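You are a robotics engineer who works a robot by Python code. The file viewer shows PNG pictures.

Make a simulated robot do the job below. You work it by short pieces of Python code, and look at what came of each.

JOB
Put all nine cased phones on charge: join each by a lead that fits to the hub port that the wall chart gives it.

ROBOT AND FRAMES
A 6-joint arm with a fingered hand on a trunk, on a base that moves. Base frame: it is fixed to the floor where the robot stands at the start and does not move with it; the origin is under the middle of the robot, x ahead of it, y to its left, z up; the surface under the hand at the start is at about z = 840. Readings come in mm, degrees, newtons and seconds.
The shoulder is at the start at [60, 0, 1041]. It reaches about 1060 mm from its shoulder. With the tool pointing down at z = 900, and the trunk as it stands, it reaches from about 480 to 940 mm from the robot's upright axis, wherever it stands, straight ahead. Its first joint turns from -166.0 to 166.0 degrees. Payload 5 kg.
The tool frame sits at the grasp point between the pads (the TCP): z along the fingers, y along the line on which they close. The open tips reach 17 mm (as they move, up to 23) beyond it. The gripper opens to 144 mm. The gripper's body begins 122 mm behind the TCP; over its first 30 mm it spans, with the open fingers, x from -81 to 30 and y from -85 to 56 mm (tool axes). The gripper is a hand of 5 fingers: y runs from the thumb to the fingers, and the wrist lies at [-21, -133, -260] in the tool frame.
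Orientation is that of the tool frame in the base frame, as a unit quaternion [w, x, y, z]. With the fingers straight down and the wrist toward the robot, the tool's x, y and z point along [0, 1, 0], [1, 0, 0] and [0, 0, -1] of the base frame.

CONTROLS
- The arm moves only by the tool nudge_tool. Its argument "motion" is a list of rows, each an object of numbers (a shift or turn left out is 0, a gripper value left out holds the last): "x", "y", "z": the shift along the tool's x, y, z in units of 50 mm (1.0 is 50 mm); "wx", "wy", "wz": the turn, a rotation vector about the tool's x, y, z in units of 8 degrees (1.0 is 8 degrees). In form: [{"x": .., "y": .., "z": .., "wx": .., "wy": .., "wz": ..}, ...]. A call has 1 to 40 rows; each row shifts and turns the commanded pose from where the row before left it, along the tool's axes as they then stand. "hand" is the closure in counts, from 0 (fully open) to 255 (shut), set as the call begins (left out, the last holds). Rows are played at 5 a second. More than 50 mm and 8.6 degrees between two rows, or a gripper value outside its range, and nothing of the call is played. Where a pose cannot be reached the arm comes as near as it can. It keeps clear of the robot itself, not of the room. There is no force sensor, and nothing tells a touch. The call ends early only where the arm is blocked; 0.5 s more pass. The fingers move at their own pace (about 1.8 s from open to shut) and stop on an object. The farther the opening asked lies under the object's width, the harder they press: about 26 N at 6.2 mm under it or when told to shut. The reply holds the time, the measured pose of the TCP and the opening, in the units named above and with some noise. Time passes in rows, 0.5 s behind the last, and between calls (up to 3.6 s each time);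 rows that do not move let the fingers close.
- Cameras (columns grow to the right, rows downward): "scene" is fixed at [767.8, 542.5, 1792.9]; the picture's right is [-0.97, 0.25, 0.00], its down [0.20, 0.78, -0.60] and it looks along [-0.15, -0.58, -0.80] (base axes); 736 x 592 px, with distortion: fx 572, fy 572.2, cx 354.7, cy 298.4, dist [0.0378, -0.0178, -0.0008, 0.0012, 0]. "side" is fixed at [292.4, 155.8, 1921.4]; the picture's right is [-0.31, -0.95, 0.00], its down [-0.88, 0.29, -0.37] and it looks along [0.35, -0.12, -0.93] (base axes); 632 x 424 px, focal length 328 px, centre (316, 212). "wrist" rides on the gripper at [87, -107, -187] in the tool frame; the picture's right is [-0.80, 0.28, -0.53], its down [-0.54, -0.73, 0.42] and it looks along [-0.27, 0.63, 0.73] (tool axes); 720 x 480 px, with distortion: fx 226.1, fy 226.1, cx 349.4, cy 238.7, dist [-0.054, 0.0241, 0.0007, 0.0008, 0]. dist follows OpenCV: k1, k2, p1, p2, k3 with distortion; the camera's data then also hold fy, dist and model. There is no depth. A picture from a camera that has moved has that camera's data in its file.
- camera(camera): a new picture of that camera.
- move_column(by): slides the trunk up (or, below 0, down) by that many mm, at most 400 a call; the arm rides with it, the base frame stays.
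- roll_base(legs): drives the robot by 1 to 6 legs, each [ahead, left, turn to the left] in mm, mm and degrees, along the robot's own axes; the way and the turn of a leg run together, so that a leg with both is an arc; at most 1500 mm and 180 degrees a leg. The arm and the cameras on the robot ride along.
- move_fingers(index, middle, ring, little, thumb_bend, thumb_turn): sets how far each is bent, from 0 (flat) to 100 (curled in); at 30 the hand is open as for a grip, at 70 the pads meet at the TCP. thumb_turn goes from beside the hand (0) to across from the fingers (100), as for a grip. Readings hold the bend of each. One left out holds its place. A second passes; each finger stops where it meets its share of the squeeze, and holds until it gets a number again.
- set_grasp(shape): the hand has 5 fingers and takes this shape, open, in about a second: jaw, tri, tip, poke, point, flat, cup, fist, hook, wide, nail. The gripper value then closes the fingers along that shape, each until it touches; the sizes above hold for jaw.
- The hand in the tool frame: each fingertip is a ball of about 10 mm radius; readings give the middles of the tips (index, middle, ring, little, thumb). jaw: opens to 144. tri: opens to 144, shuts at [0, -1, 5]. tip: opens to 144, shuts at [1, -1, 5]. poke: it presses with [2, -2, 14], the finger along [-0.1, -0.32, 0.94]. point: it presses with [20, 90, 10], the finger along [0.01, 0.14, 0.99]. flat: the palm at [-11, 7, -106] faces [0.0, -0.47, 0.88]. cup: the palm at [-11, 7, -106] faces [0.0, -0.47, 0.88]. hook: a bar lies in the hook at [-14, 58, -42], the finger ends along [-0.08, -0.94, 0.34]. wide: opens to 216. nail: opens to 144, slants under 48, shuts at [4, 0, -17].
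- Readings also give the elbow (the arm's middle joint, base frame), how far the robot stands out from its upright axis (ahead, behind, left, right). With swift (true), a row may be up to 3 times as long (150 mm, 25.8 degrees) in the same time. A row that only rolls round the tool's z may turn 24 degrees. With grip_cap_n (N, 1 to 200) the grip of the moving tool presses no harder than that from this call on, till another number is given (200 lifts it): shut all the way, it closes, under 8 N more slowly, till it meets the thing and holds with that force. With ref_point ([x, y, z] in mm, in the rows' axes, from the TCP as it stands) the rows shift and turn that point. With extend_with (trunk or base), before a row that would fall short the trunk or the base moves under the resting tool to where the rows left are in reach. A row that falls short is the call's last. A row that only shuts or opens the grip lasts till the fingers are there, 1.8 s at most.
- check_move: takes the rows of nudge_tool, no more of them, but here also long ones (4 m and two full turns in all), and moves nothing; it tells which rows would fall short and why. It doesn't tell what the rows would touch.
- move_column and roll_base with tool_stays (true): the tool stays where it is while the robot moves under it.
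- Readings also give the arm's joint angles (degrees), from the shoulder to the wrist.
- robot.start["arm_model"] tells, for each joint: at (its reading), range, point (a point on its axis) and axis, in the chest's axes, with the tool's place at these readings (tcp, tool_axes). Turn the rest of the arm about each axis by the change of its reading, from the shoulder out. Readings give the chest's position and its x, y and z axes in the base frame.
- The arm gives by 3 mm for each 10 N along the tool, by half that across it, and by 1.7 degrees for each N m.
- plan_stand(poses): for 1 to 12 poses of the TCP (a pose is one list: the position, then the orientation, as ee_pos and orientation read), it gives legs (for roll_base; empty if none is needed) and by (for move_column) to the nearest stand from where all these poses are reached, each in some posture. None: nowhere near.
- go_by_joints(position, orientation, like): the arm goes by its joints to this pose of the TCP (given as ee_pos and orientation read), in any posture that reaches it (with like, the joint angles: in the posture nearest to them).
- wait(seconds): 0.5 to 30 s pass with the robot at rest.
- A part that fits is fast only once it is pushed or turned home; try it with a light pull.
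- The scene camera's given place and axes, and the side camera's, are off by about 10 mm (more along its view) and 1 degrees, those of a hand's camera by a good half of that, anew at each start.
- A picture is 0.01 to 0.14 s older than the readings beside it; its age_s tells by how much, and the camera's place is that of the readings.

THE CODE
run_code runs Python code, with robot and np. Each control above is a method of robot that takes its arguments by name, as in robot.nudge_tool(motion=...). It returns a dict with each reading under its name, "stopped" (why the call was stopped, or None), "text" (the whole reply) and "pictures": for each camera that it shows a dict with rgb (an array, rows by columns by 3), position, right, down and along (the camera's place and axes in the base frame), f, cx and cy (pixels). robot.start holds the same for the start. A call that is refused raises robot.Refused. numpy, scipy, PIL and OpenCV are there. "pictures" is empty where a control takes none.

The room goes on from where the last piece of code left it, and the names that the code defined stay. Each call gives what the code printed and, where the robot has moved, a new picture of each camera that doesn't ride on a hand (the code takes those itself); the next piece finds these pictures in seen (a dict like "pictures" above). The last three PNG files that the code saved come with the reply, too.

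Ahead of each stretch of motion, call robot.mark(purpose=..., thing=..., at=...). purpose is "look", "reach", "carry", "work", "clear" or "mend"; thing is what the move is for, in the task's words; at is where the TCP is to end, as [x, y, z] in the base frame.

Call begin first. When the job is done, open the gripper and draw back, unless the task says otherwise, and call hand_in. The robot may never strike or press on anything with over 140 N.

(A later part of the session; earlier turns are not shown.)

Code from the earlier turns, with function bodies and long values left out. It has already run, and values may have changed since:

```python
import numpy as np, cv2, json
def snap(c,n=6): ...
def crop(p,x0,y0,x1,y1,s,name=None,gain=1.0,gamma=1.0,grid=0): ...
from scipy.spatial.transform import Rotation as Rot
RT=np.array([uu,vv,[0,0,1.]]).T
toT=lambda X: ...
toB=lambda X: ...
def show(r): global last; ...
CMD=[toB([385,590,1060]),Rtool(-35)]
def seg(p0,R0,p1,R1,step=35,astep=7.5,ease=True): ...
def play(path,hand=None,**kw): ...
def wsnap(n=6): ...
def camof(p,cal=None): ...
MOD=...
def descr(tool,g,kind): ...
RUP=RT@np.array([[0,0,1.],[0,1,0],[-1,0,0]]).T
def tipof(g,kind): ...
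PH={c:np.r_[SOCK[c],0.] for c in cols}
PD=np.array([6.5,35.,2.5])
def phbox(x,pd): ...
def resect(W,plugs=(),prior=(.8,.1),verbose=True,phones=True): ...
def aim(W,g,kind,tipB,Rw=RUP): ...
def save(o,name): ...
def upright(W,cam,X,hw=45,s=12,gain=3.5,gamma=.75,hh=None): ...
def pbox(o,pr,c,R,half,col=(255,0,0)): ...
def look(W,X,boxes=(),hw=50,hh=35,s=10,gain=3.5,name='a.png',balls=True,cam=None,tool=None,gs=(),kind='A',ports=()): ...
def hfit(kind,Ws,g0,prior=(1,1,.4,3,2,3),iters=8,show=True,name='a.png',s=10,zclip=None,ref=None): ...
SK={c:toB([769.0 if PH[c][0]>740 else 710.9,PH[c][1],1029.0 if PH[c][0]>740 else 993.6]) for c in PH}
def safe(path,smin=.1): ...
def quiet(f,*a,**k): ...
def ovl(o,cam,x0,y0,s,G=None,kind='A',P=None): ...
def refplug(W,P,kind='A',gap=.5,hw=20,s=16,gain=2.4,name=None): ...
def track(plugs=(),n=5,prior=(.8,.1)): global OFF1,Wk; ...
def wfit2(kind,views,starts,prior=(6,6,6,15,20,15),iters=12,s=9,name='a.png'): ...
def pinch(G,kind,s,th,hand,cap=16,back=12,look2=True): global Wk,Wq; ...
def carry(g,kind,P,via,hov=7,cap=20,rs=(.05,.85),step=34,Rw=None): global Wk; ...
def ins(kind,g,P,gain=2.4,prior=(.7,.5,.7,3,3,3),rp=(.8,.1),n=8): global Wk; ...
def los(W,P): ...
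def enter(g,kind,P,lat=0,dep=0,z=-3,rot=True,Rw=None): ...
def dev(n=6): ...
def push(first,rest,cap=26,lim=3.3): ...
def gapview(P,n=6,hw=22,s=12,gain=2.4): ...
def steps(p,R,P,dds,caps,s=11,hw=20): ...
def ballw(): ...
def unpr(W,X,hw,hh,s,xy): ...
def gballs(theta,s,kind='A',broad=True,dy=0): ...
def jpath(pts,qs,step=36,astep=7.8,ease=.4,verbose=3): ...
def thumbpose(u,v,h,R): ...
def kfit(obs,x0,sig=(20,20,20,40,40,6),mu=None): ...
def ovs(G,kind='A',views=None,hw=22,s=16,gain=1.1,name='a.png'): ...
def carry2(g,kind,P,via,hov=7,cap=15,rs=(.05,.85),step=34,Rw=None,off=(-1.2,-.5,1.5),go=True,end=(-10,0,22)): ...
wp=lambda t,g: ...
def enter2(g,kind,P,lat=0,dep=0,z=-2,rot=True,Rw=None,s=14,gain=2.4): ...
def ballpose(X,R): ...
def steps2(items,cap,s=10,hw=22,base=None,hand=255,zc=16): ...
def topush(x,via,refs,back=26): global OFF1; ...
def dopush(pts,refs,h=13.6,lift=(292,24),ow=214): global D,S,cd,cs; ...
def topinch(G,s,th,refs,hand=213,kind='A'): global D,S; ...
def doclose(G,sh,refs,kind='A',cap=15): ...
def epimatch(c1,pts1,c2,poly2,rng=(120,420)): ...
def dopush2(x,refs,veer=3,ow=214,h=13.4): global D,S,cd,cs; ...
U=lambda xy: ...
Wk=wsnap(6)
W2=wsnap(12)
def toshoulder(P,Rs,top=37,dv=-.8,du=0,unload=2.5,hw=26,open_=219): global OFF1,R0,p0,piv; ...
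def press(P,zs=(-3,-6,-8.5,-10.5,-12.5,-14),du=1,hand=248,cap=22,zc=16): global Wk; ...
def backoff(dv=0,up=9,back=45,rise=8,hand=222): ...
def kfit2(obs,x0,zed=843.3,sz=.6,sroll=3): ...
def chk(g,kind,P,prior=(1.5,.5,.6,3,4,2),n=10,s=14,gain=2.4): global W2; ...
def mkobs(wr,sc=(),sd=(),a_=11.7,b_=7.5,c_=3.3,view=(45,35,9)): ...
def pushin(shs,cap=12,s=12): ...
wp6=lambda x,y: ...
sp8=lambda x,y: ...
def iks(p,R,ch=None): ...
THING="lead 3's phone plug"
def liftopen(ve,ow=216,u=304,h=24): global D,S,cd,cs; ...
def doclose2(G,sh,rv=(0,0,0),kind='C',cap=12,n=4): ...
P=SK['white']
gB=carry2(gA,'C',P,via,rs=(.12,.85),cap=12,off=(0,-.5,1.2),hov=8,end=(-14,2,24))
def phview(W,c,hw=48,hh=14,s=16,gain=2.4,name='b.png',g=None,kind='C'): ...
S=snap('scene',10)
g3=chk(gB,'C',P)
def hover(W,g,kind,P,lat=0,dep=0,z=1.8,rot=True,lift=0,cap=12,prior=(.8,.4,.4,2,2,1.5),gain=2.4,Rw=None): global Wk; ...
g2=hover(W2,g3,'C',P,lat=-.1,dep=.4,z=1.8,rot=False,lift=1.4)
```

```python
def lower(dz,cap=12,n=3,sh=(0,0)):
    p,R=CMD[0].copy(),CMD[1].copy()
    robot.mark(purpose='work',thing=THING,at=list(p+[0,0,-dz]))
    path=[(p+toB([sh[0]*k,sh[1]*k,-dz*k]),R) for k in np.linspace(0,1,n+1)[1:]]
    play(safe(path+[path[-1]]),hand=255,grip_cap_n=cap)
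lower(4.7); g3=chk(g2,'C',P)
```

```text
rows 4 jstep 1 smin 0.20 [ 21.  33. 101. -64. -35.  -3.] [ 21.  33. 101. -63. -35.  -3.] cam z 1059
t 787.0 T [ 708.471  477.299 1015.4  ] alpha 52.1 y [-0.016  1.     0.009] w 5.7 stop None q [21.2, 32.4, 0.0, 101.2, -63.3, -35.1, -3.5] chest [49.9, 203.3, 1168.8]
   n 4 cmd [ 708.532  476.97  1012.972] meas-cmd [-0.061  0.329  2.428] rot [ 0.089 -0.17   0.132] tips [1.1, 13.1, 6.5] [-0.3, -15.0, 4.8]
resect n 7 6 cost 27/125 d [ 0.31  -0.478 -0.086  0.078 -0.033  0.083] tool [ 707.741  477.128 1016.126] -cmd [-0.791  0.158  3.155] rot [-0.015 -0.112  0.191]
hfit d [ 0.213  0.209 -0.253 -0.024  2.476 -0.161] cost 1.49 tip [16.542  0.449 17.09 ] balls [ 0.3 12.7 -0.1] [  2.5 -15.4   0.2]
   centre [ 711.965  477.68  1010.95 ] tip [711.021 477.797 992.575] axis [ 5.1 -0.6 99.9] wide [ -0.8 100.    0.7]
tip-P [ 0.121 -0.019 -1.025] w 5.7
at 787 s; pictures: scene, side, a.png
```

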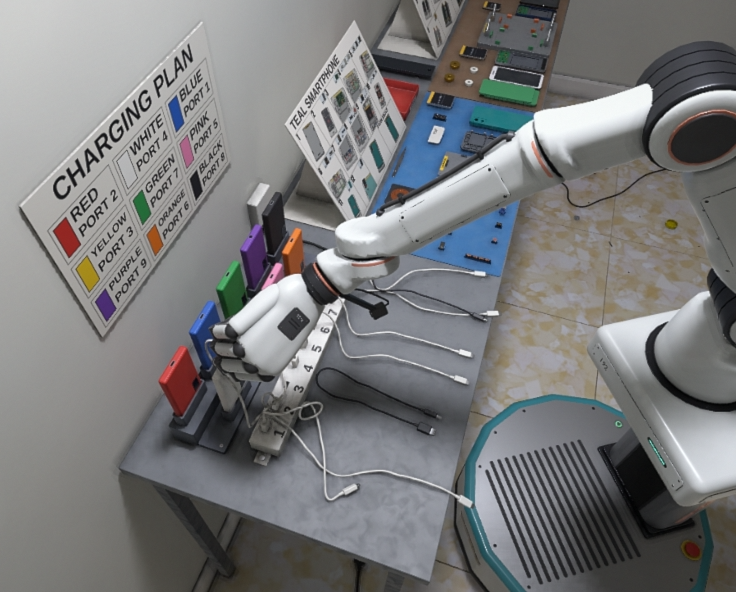

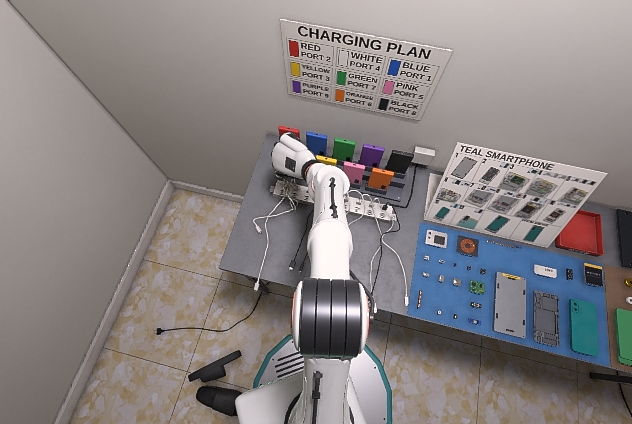

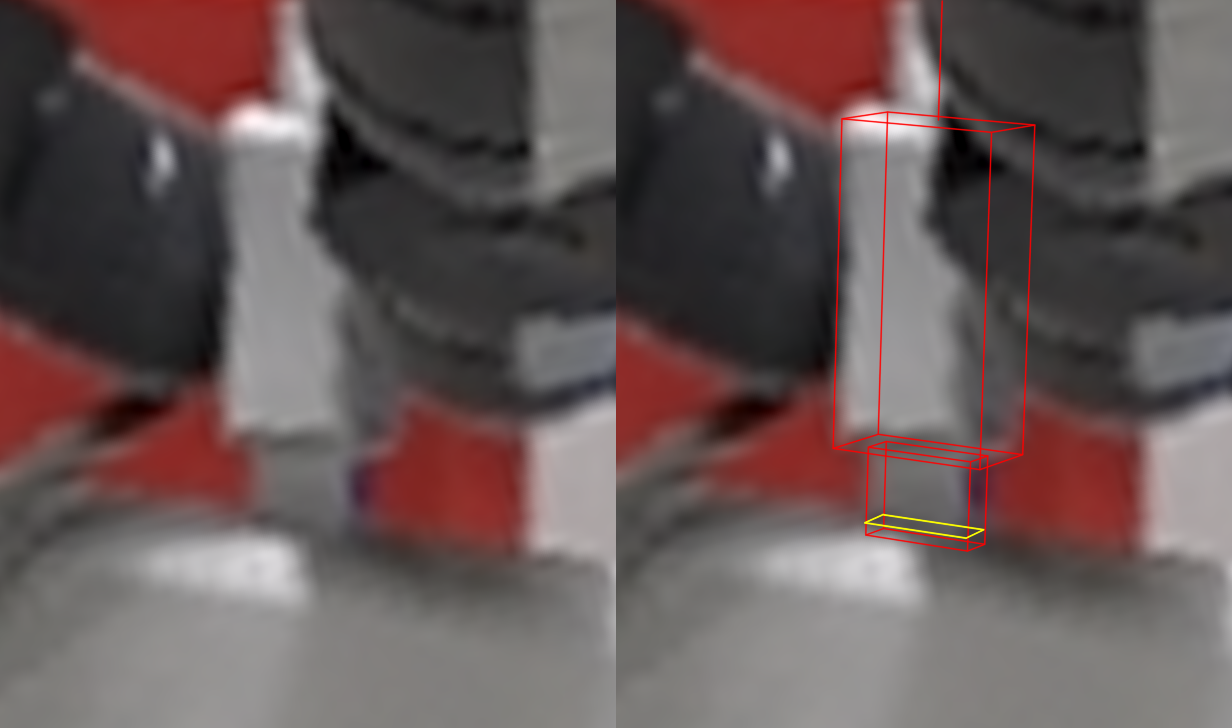

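```python
g2=hover(W2,g3,'C',P,lat=-.1,dep=1.3,z=1.6,rot=False,lift=1.7)
```

```text
rows 3 jstep 1 smin 0.20 [ 21.  32. 101. -64. -35.  -3.] [ 21.  33. 101. -64. -35.  -2.] cam z 1063
t 787.8 T [ 709.148  478.094 1020.2  ] alpha 52.0 y [-0.018  1.     0.005] w 5.7 stop None q [21.2, 32.1, 0.0, 100.9, -64.4, -34.8, -2.4] chest [50.1, 203.3, 1168.7]
   n 3 cmd [ 709.49   477.721 1017.297] meas-cmd [-0.342  0.373  2.903] rot [-0.102 -0.068  0.198] tips [1.1, 13.1, 6.5] [-0.3, -15.0, 4.8]
resect n 7 6 cost 30/128 d [ 1.072 -0.093  0.184  0.026 -0.05   0.099] tool [ 708.519  477.805 1019.578] -cmd [-0.971  0.084  2.281] rot [-0.065 -0.031  0.223]
hfit d [-0.288 -0.097  0.008 -0.072 -1.066  0.483] cost 1.36 tip [16.584  0.194 17.525] balls [ 0.7 12.8 -0.1] [  2.6 -15.4   0.2]
   centre [ 712.713  478.259 1014.107] tip [712.086 478.208 995.718] axis [ 3.4  0.3 99.9] wide [ -0.8 100.   -0.3]
   tip-target [1.19 0.39 2.12] lat 0.25 dep 1.22 w 5.7
at 788 s; pictures: scene, side, a.png
```

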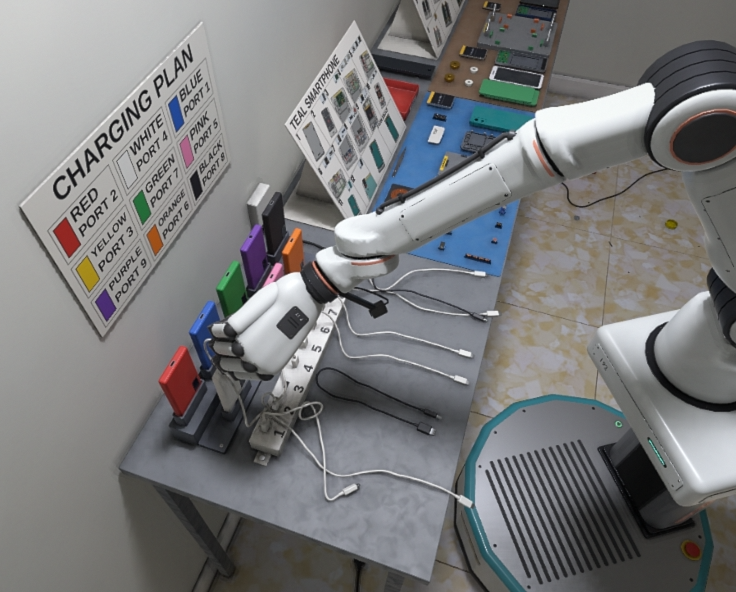

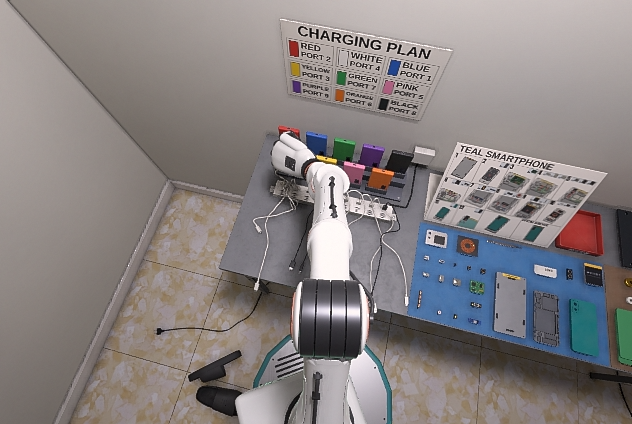

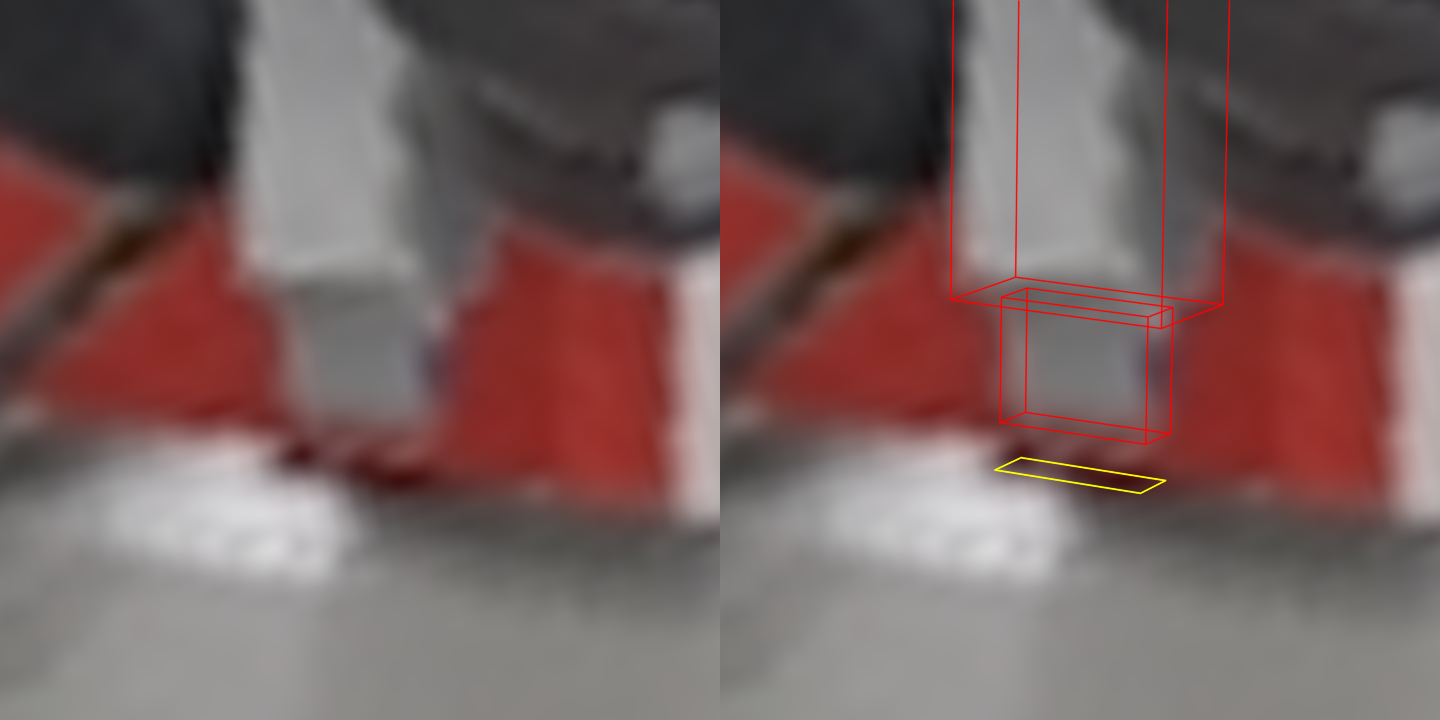

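```python
def lower(dz,cap=12,n=3,sh=(0,0)):
    p,R=CMD[0].copy(),CMD[1].copy()
    robot.mark(purpose='work',thing=THING,at=list(p+[0,0,-dz]))
    path=[(p+toB([sh[0],sh[1],-dz*k]),R) for k in np.linspace(0,1,n+1)[1:]]
    play(safe(path+[path[-1]]),hand=255,grip_cap_n=cap)
lower(5.2,sh=(-.1,.35),n=4); g3=chk(g2,'C',P)
```

```text
rows 5 jstep 1 smin 0.20 [ 21.  33. 101. -64. -35.  -4.] [ 21.  33. 101. -63. -35.  -3.] cam z 1058
t 788.8 T [ 708.313  477.912 1015.5  ] alpha 52.2 y [-0.018  1.     0.007] w 5.7 stop None q [21.2, 32.5, 0.0, 101.1, -63.2, -35.0, -3.7] chest [49.9, 203.3, 1168.7]
   n 5 cmd [ 709.39   478.071 1012.097] meas-cmd [-1.077 -0.159  3.403] rot [-0.028 -0.313  0.196] tips [1.1, 13.1, 6.5] [-0.3, -15.0, 4.8]
resect n 7 6 cost 31/127 d [ 1.182  0.278 -0.224  0.031 -0.001 -0.005] tool [ 708.12   478.023 1015.536] -cmd [-1.27  -0.048  3.439] rot [-0.042 -0.161  0.204]
hfit d [ 0.189 -0.207 -0.128 -0.639 -1.482  1.127] cost 1.41 tip [16.069 -0.383 17.887] balls [ 0.8 12.9  0.2] [  2.1 -15.2   0.1]
   centre [ 712.462  478.272 1010.26 ] tip [712.354 477.868 991.865] axis [  0.6   2.2 100. ] wide [  0.3 100.   -2.2]
tip-P [ 1.454  0.051 -1.735] w 5.7
at 789 s; pictures: scene, side, a.png
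```

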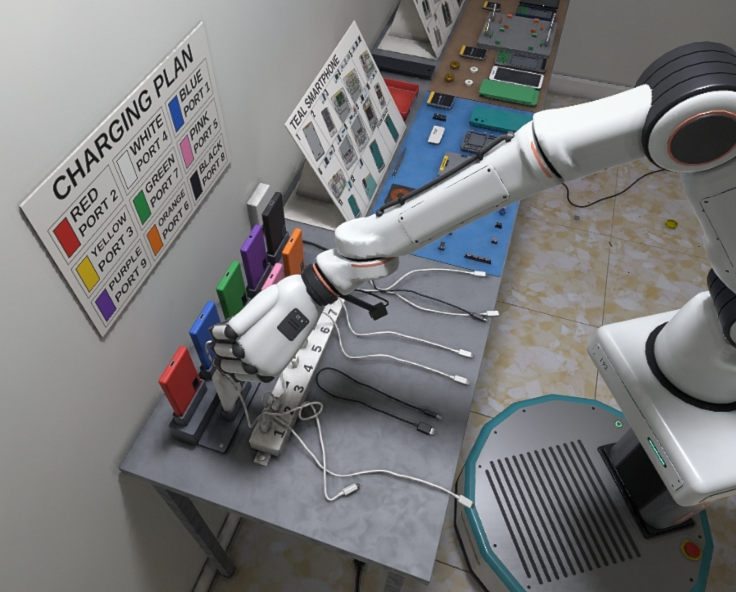

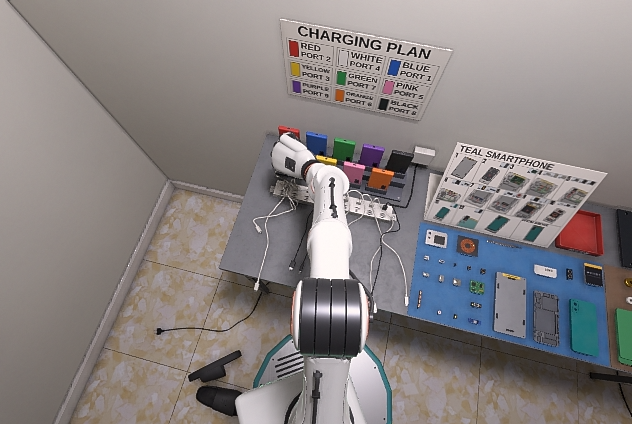

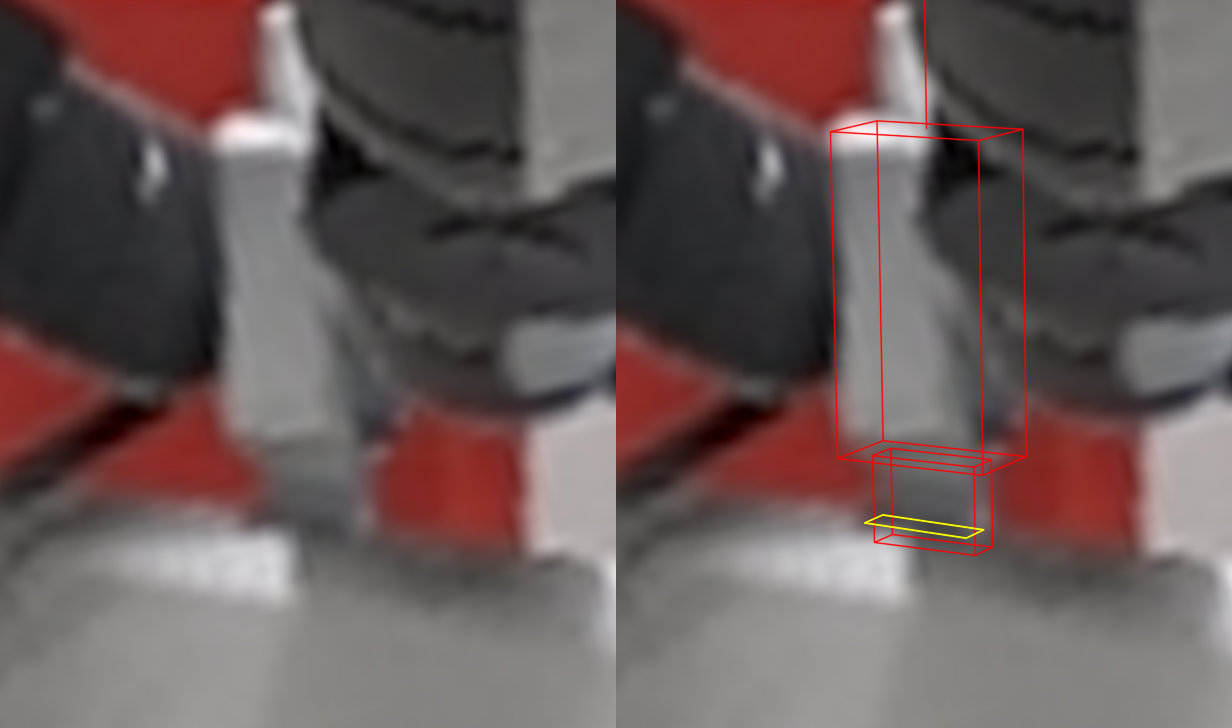

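```python
Wc=wsnap(24); resect(Wc)
ims=[upright(w,w['camr'],P+[0,0,1],hw=14,hh=9,s=30,gain=2.6)[0] for w in (Wk,Wc)]
def lum(w):
    f=w['f32']; y=f@np.array([.299,.587,.114],np.float32); ww=dict(w); ww['f32']=np.dstack([y]*3); return ww
ims2=[upright(lum(w),w['camr'],P+[0,0,1],hw=14,hh=9,s=30,gain=3.4,gamma=1)[0] for w in (Wk,Wc)]
save(np.vstack([np.hstack(ims),np.hstack(ims2)]),'a.png')
g4=hfit('C',[Wc],g2,prior=(1.5,.3,.4,3,8,1.5),s=14,iters=12,zclip=P[2],show=True,name='b.png'); descr(Wc['tool'],g4,'C')
```

```text
resect n 7 6 cost 31/127 d [ 1.184  0.278 -0.224  0.031 -0.001 -0.004] tool [ 708.12   478.024 1015.538] -cmd [-1.27  -0.047  3.44 ] rot [-0.042 -0.16   0.204]
hfit d [ 0.34  -0.145 -0.099  0.034 -4.905  0.127] cost 1.36 tip [15.269 -0.006 18.633] balls [ 0.4 12.9 -0. ] [  2.3 -15.2   0.1]
   centre [ 712.438  478.335 1010.414] tip [713.428 478.263 992.04 ] axis [-5.4  0.4 99.9] wide [ -0.8 100.   -0.4]
at 789 s; pictures: a.png, b.png
```

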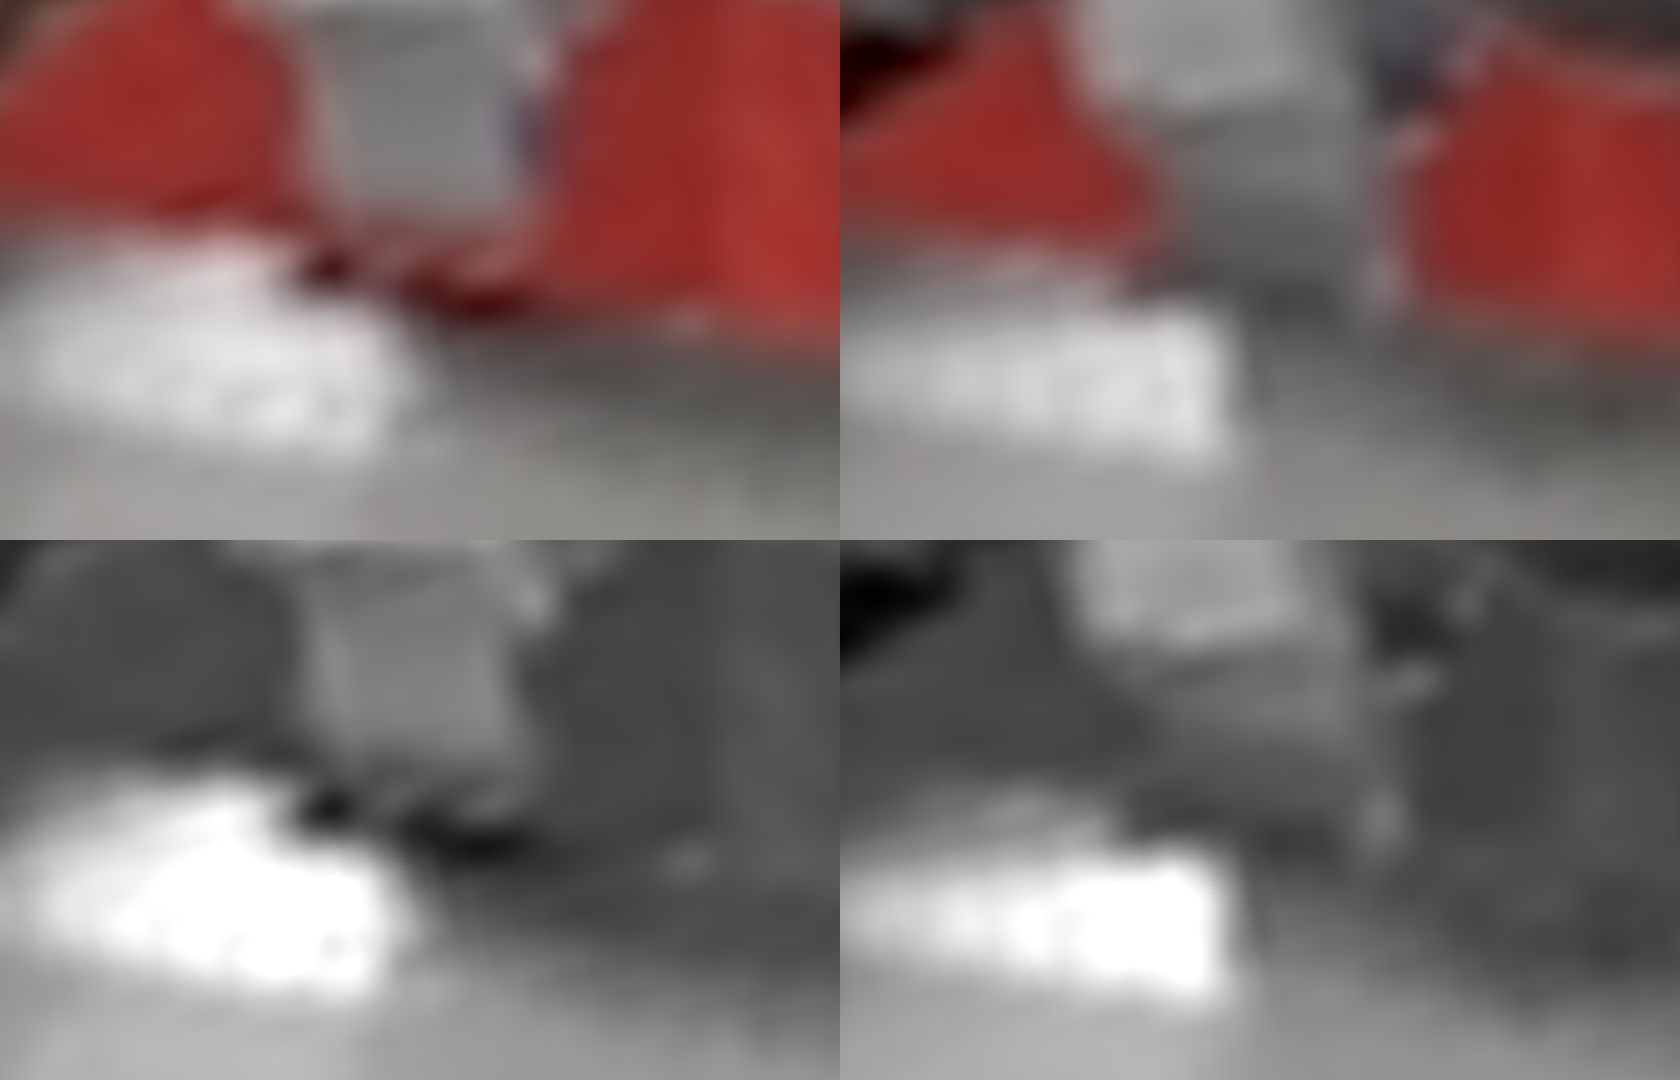

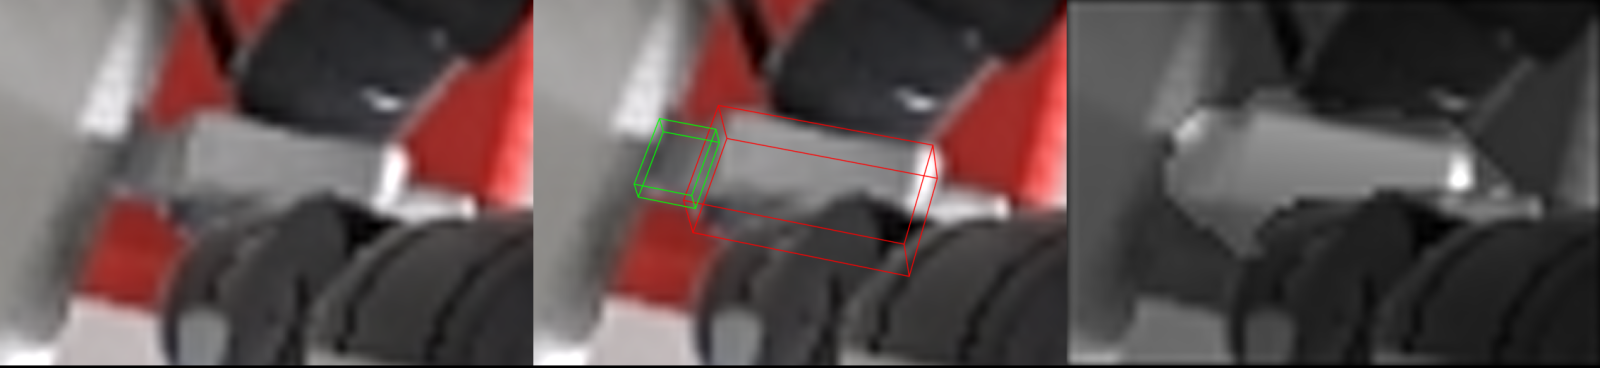

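```python
p0,R0=CMD[0].copy(),CMD[1].copy(); piv=P.copy()
pushin([(.6,.6,0),(1.2,1.2,-.8),(1.3,1.2,-2.2)],s=14)
g3=chk(g4,'C',P,prior=(1.5,.4,.5,3,5,2))
```

```text
t 789.7 z 1014.1 lag [-1.   0.6  4.2] w 6.3 [1.8, 12.1, 5.9] [-1.5, -15.5, 4.4]
resect n 6 5 cost 32/125 d [ 1.263 -0.991 -0.256  0.032  0.021  0.099] tool [ 709.68   479.833 1014.043] -cmd [-1.01   0.562  4.145] rot [-0.053 -0.205  0.271]
hfit d [ 0.965 -0.038 -0.348 -1.137 -2.87   0.646] cost 1.49 tip [13.691 -0.261 18.937] balls [-0.5 11.9  1.5] [  2.3 -15.7  -0.5]
   centre [ 714.296  480.118 1009.904] tip [716.219 479.835 991.607] axis [-10.4   1.5  99.4] wide [  1.2 100.   -1.4]
tip-P [ 5.319  2.019 -1.993] w 6.3
at 790 s; pictures: scene, side, a.png
```

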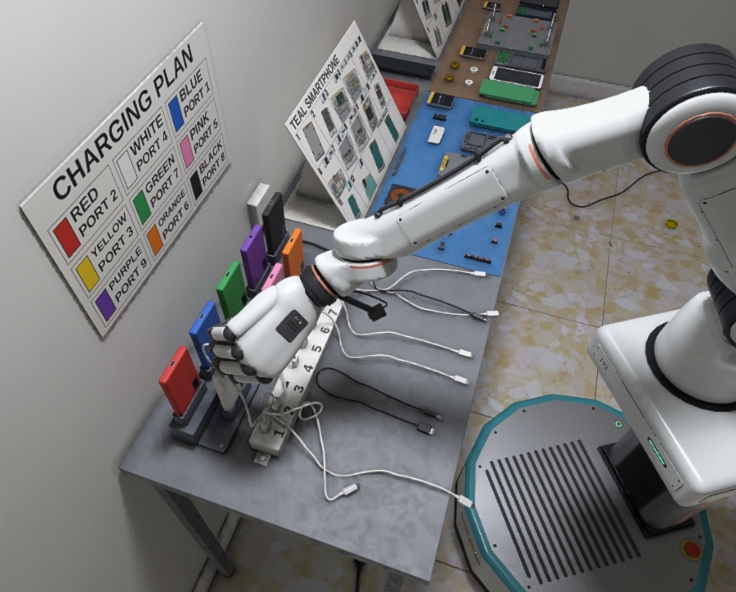

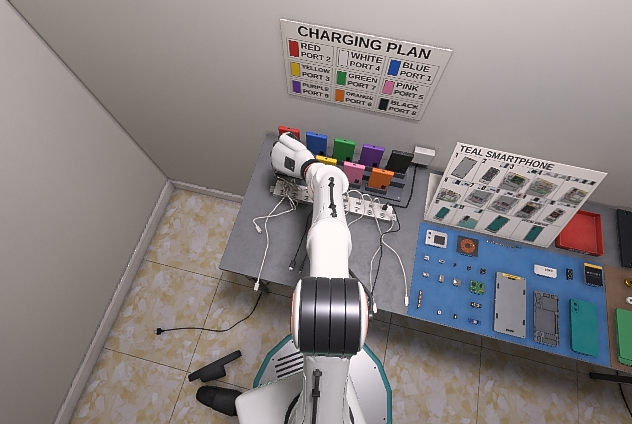

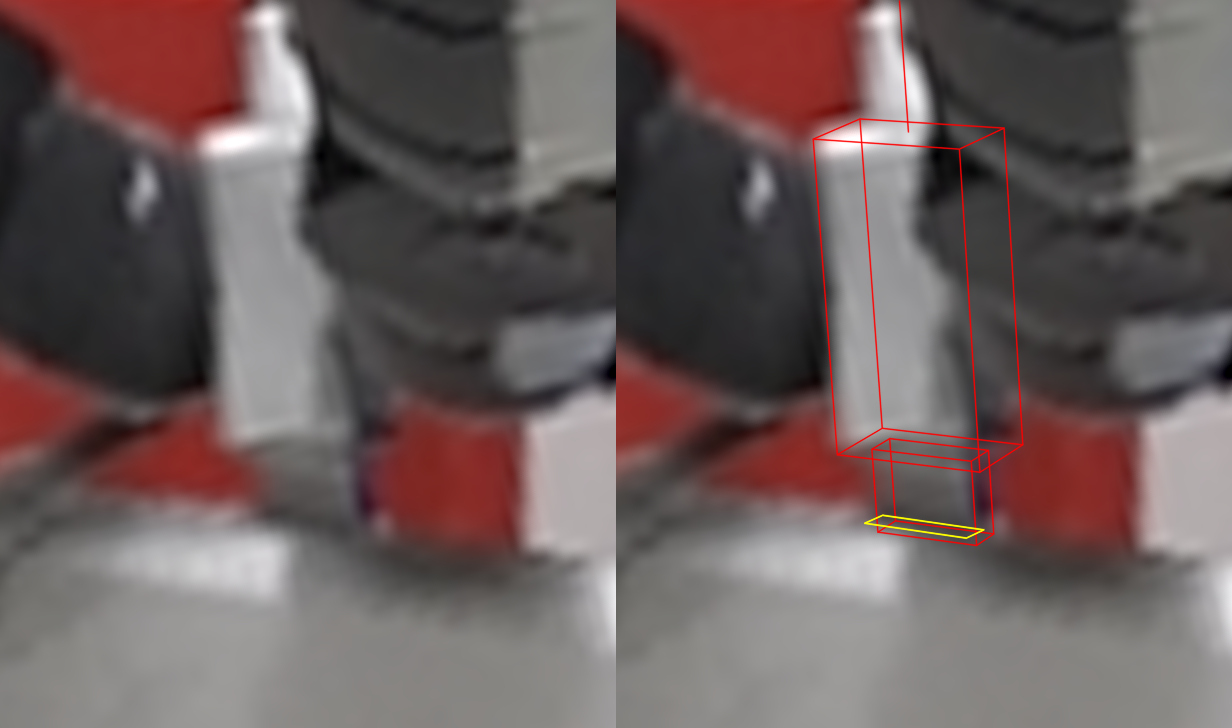

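```python
p=CMD[0]+[0,0,3.2]
play([(p,CMD[1])]*2,hand=255,grip_cap_n=12)
g5=chk(g4,'C',P,prior=(1.5,.4,.5,3,4,3),n=16)
save(np.hstack([upright(w,w['camr'],P+[0,0,1],hw=14,hh=9,s=30,gain=2.6)[0] for w in (Wk,W2)]),'b.png')
```

```text
t 790.2 T [ 710.961  480.815 1014.5  ] alpha 52.1 y [-0.017  1.     0.006] w 6.4 stop None q [21.0, 32.8, 0.0, 100.7, -63.6, -34.8, -3.2] chest [50.0, 203.3, 1168.6]
   n 2 cmd [ 710.69   479.271 1013.097] meas-cmd [0.271 1.544 1.403] rot [-0.057 -0.215  0.183] tips [1.8, 12.1, 5.9] [-1.0, -15.3, 4.4]
resect n 6 5 cost 22/113 d [ 0.249 -0.315 -0.203  0.123 -0.092 -0.004] tool [ 709.644  479.617 1014.886] -cmd [-1.047  0.346  1.788] rot [-0.015 -0.017  0.215]
hfit d [ 0.057 -0.036 -0.299 -0.994 -1.706  0.944] cost 1.32 tip [14.664 -0.357 19.221] balls [ 0.4 11.9  1.4] [  2.7 -15.5  -0.1]
   centre [ 714.244  479.898 1009.823] tip [715.734 479.531 991.487] axis [-8.1  2.  99.7] wide [  1.  100.   -1.9]
tip-P [ 4.834  1.715 -2.113] w 6.4
at 790 s; pictures: scene, side, a.png, b.png
```

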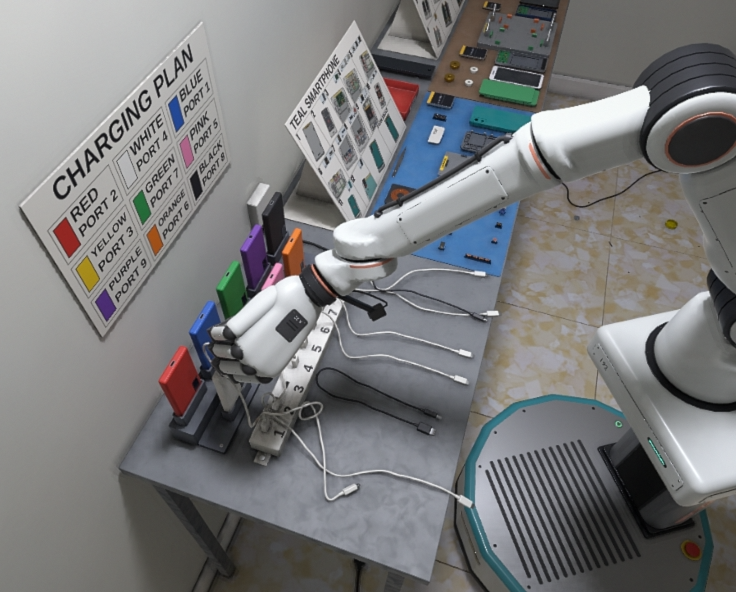

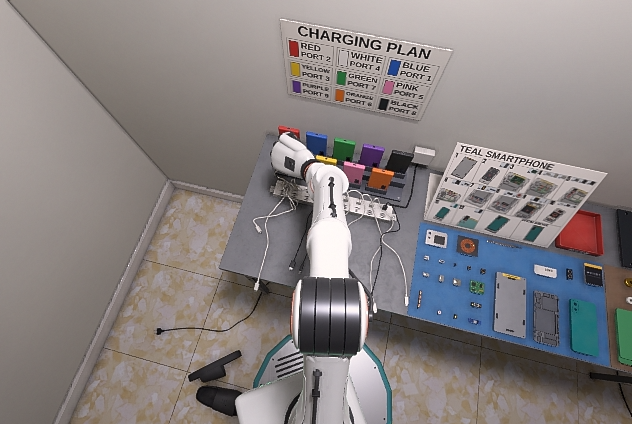

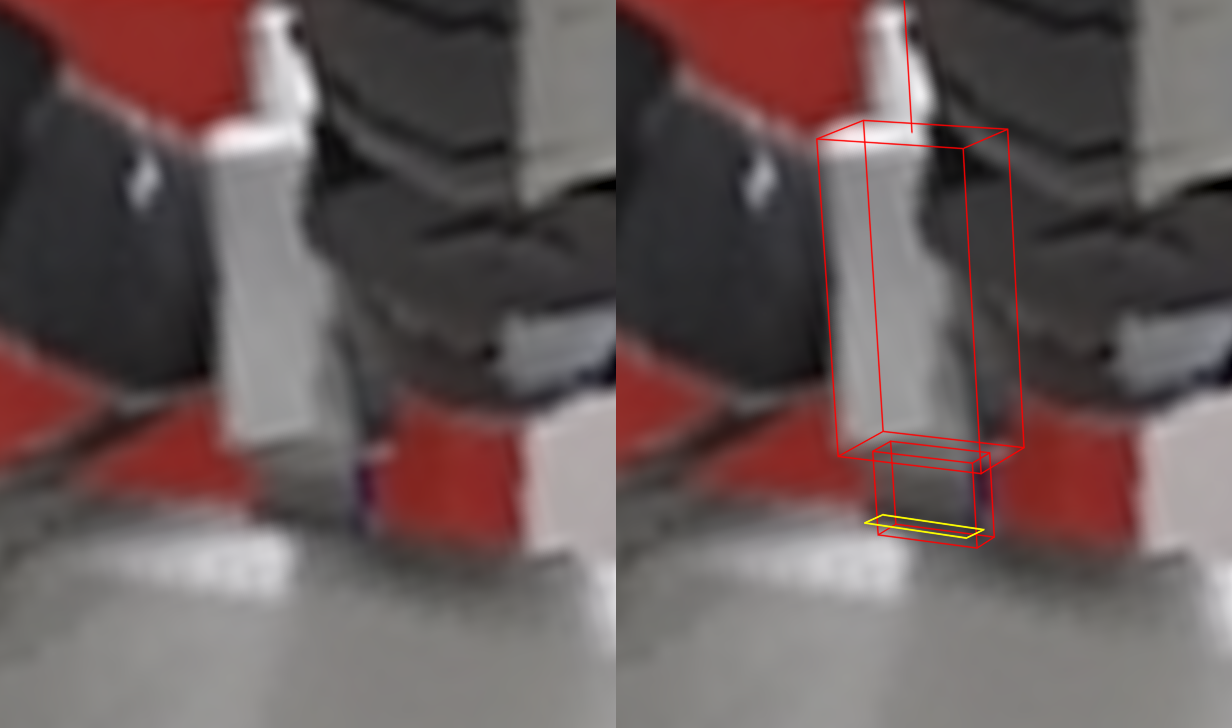

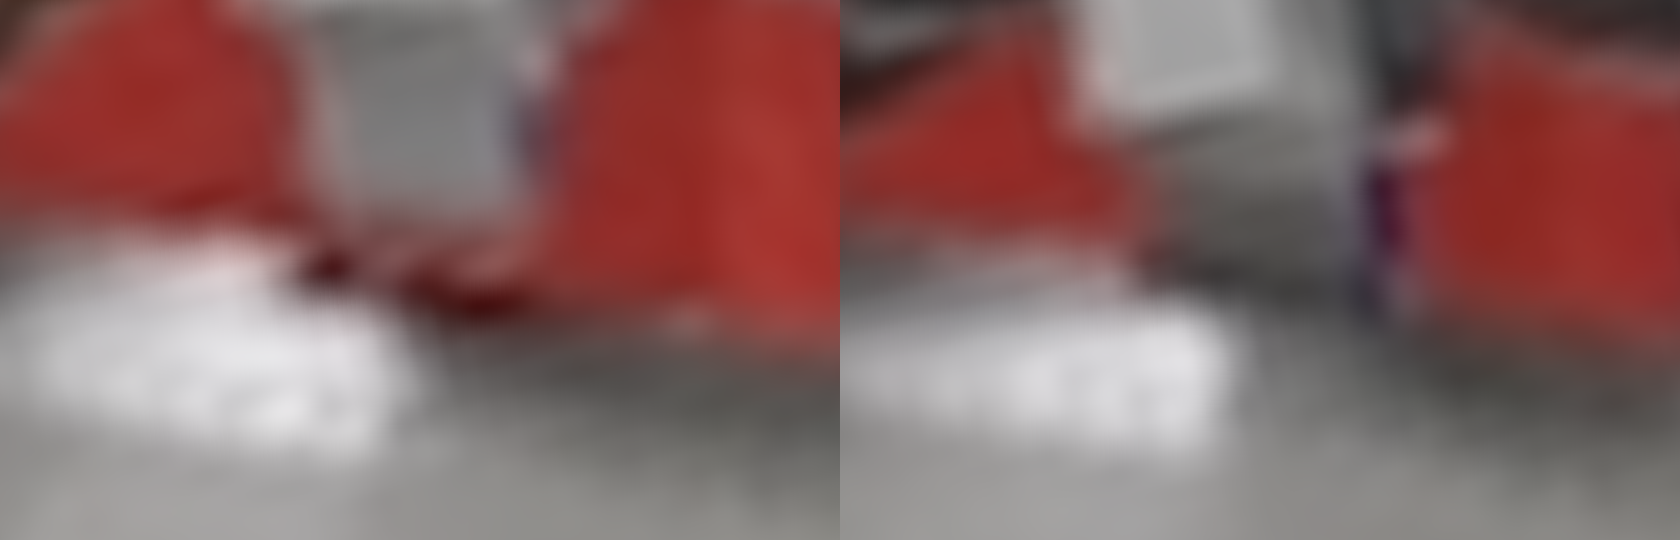

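```python
p=CMD[0]+toB([0,0,5.0])
robot.mark(purpose='mend',thing=THING,at=list(p))
play([(CMD[0]+[0,0,2.5],CMD[1]),(p,CMD[1]),(p,CMD[1])],hand=255,grip_cap_n=12)
Wd=wsnap(24); resect(Wd)
for rx in (-20,0,20):
    g_=(g5[0],g5[1]@Rot.from_euler('x',rx,degrees=True).as_matrix())
    gg=hfit('C',[Wd],g_,prior=(1.5,.6,.8,15,6,5),s=14,iters=12,show=(rx==0),name='b.png'); descr(Wd['tool'],gg,'C')
save(np.hstack([upright(w,w['camr'],w['tool'][0]+w['tool'][1]@np.array([6,0,9.]),hw=16,hh=24,s=22,gain=2.8)[0] for w in (Wk,Wd)]),'a.png')
```

```text
t 791.0 T [ 710.018  480.8   1020.4  ] alpha 52.1 y [-0.017  1.     0.006] w 6.8 stop None q [21.0, 32.2, 0.0, 100.7, -64.6, -34.6, -2.2] chest [50.0, 203.3, 1168.7]
   n 3 cmd [ 710.69   479.271 1018.097] meas-cmd [-0.672  1.529  2.303] rot [-0.057 -0.215  0.183] tips [1.8, 12.1, 5.9] [-1.0, -15.3, 4.4]
resect n 6 6 cost 47/134 d [ 1.947  0.971 -0.472 -0.049  0.002  0.103] tool [ 709.612  479.586 1020.374] -cmd [-1.078  0.316  2.277] rot [-0.043 -0.082  0.212]
hfit d [-0.336  0.226  0.307  0.268  0.875 -0.248] cost 1.14 tip [15.214  0.132 19.136] balls [ 0.6 10.5  5. ] [  3.2 -14.8  -5.6]
   centre [ 714.038  480.177 1014.959] tip [715.314 479.974 996.604] axis [-6.9  1.1 99.8] wide [34.6 93.8  1.4]
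hfit d [-0.175 -0.076  0.208 -6.363  0.605  0.654] cost 1.02 tip [15.07  -0.626 19.024] balls [ 0.7 11.8  2.5] [  2.7 -15.4  -2. ]
   centre [ 714.024  479.787 1015.127] tip [715.328 479.214 996.782] axis [-7.1  3.1 99.7] wide [12.2 99.2 -2.2]
hfit d [-0.184  0.079 -0.091 -2.144  1.952  0.379] cost 1.05 tip [15.126 -0.562 18.966] balls [ 0.8 11.7 -2.2] [  2.6 -14.9   4.8]
   centre [ 714.292  479.966 1015.136] tip [715.247 479.277 996.774] axis [-5.2  3.7 99.8] wide [-29.5  95.4  -5.1]
at 791 s; pictures: scene, side, b.png, a.png
```

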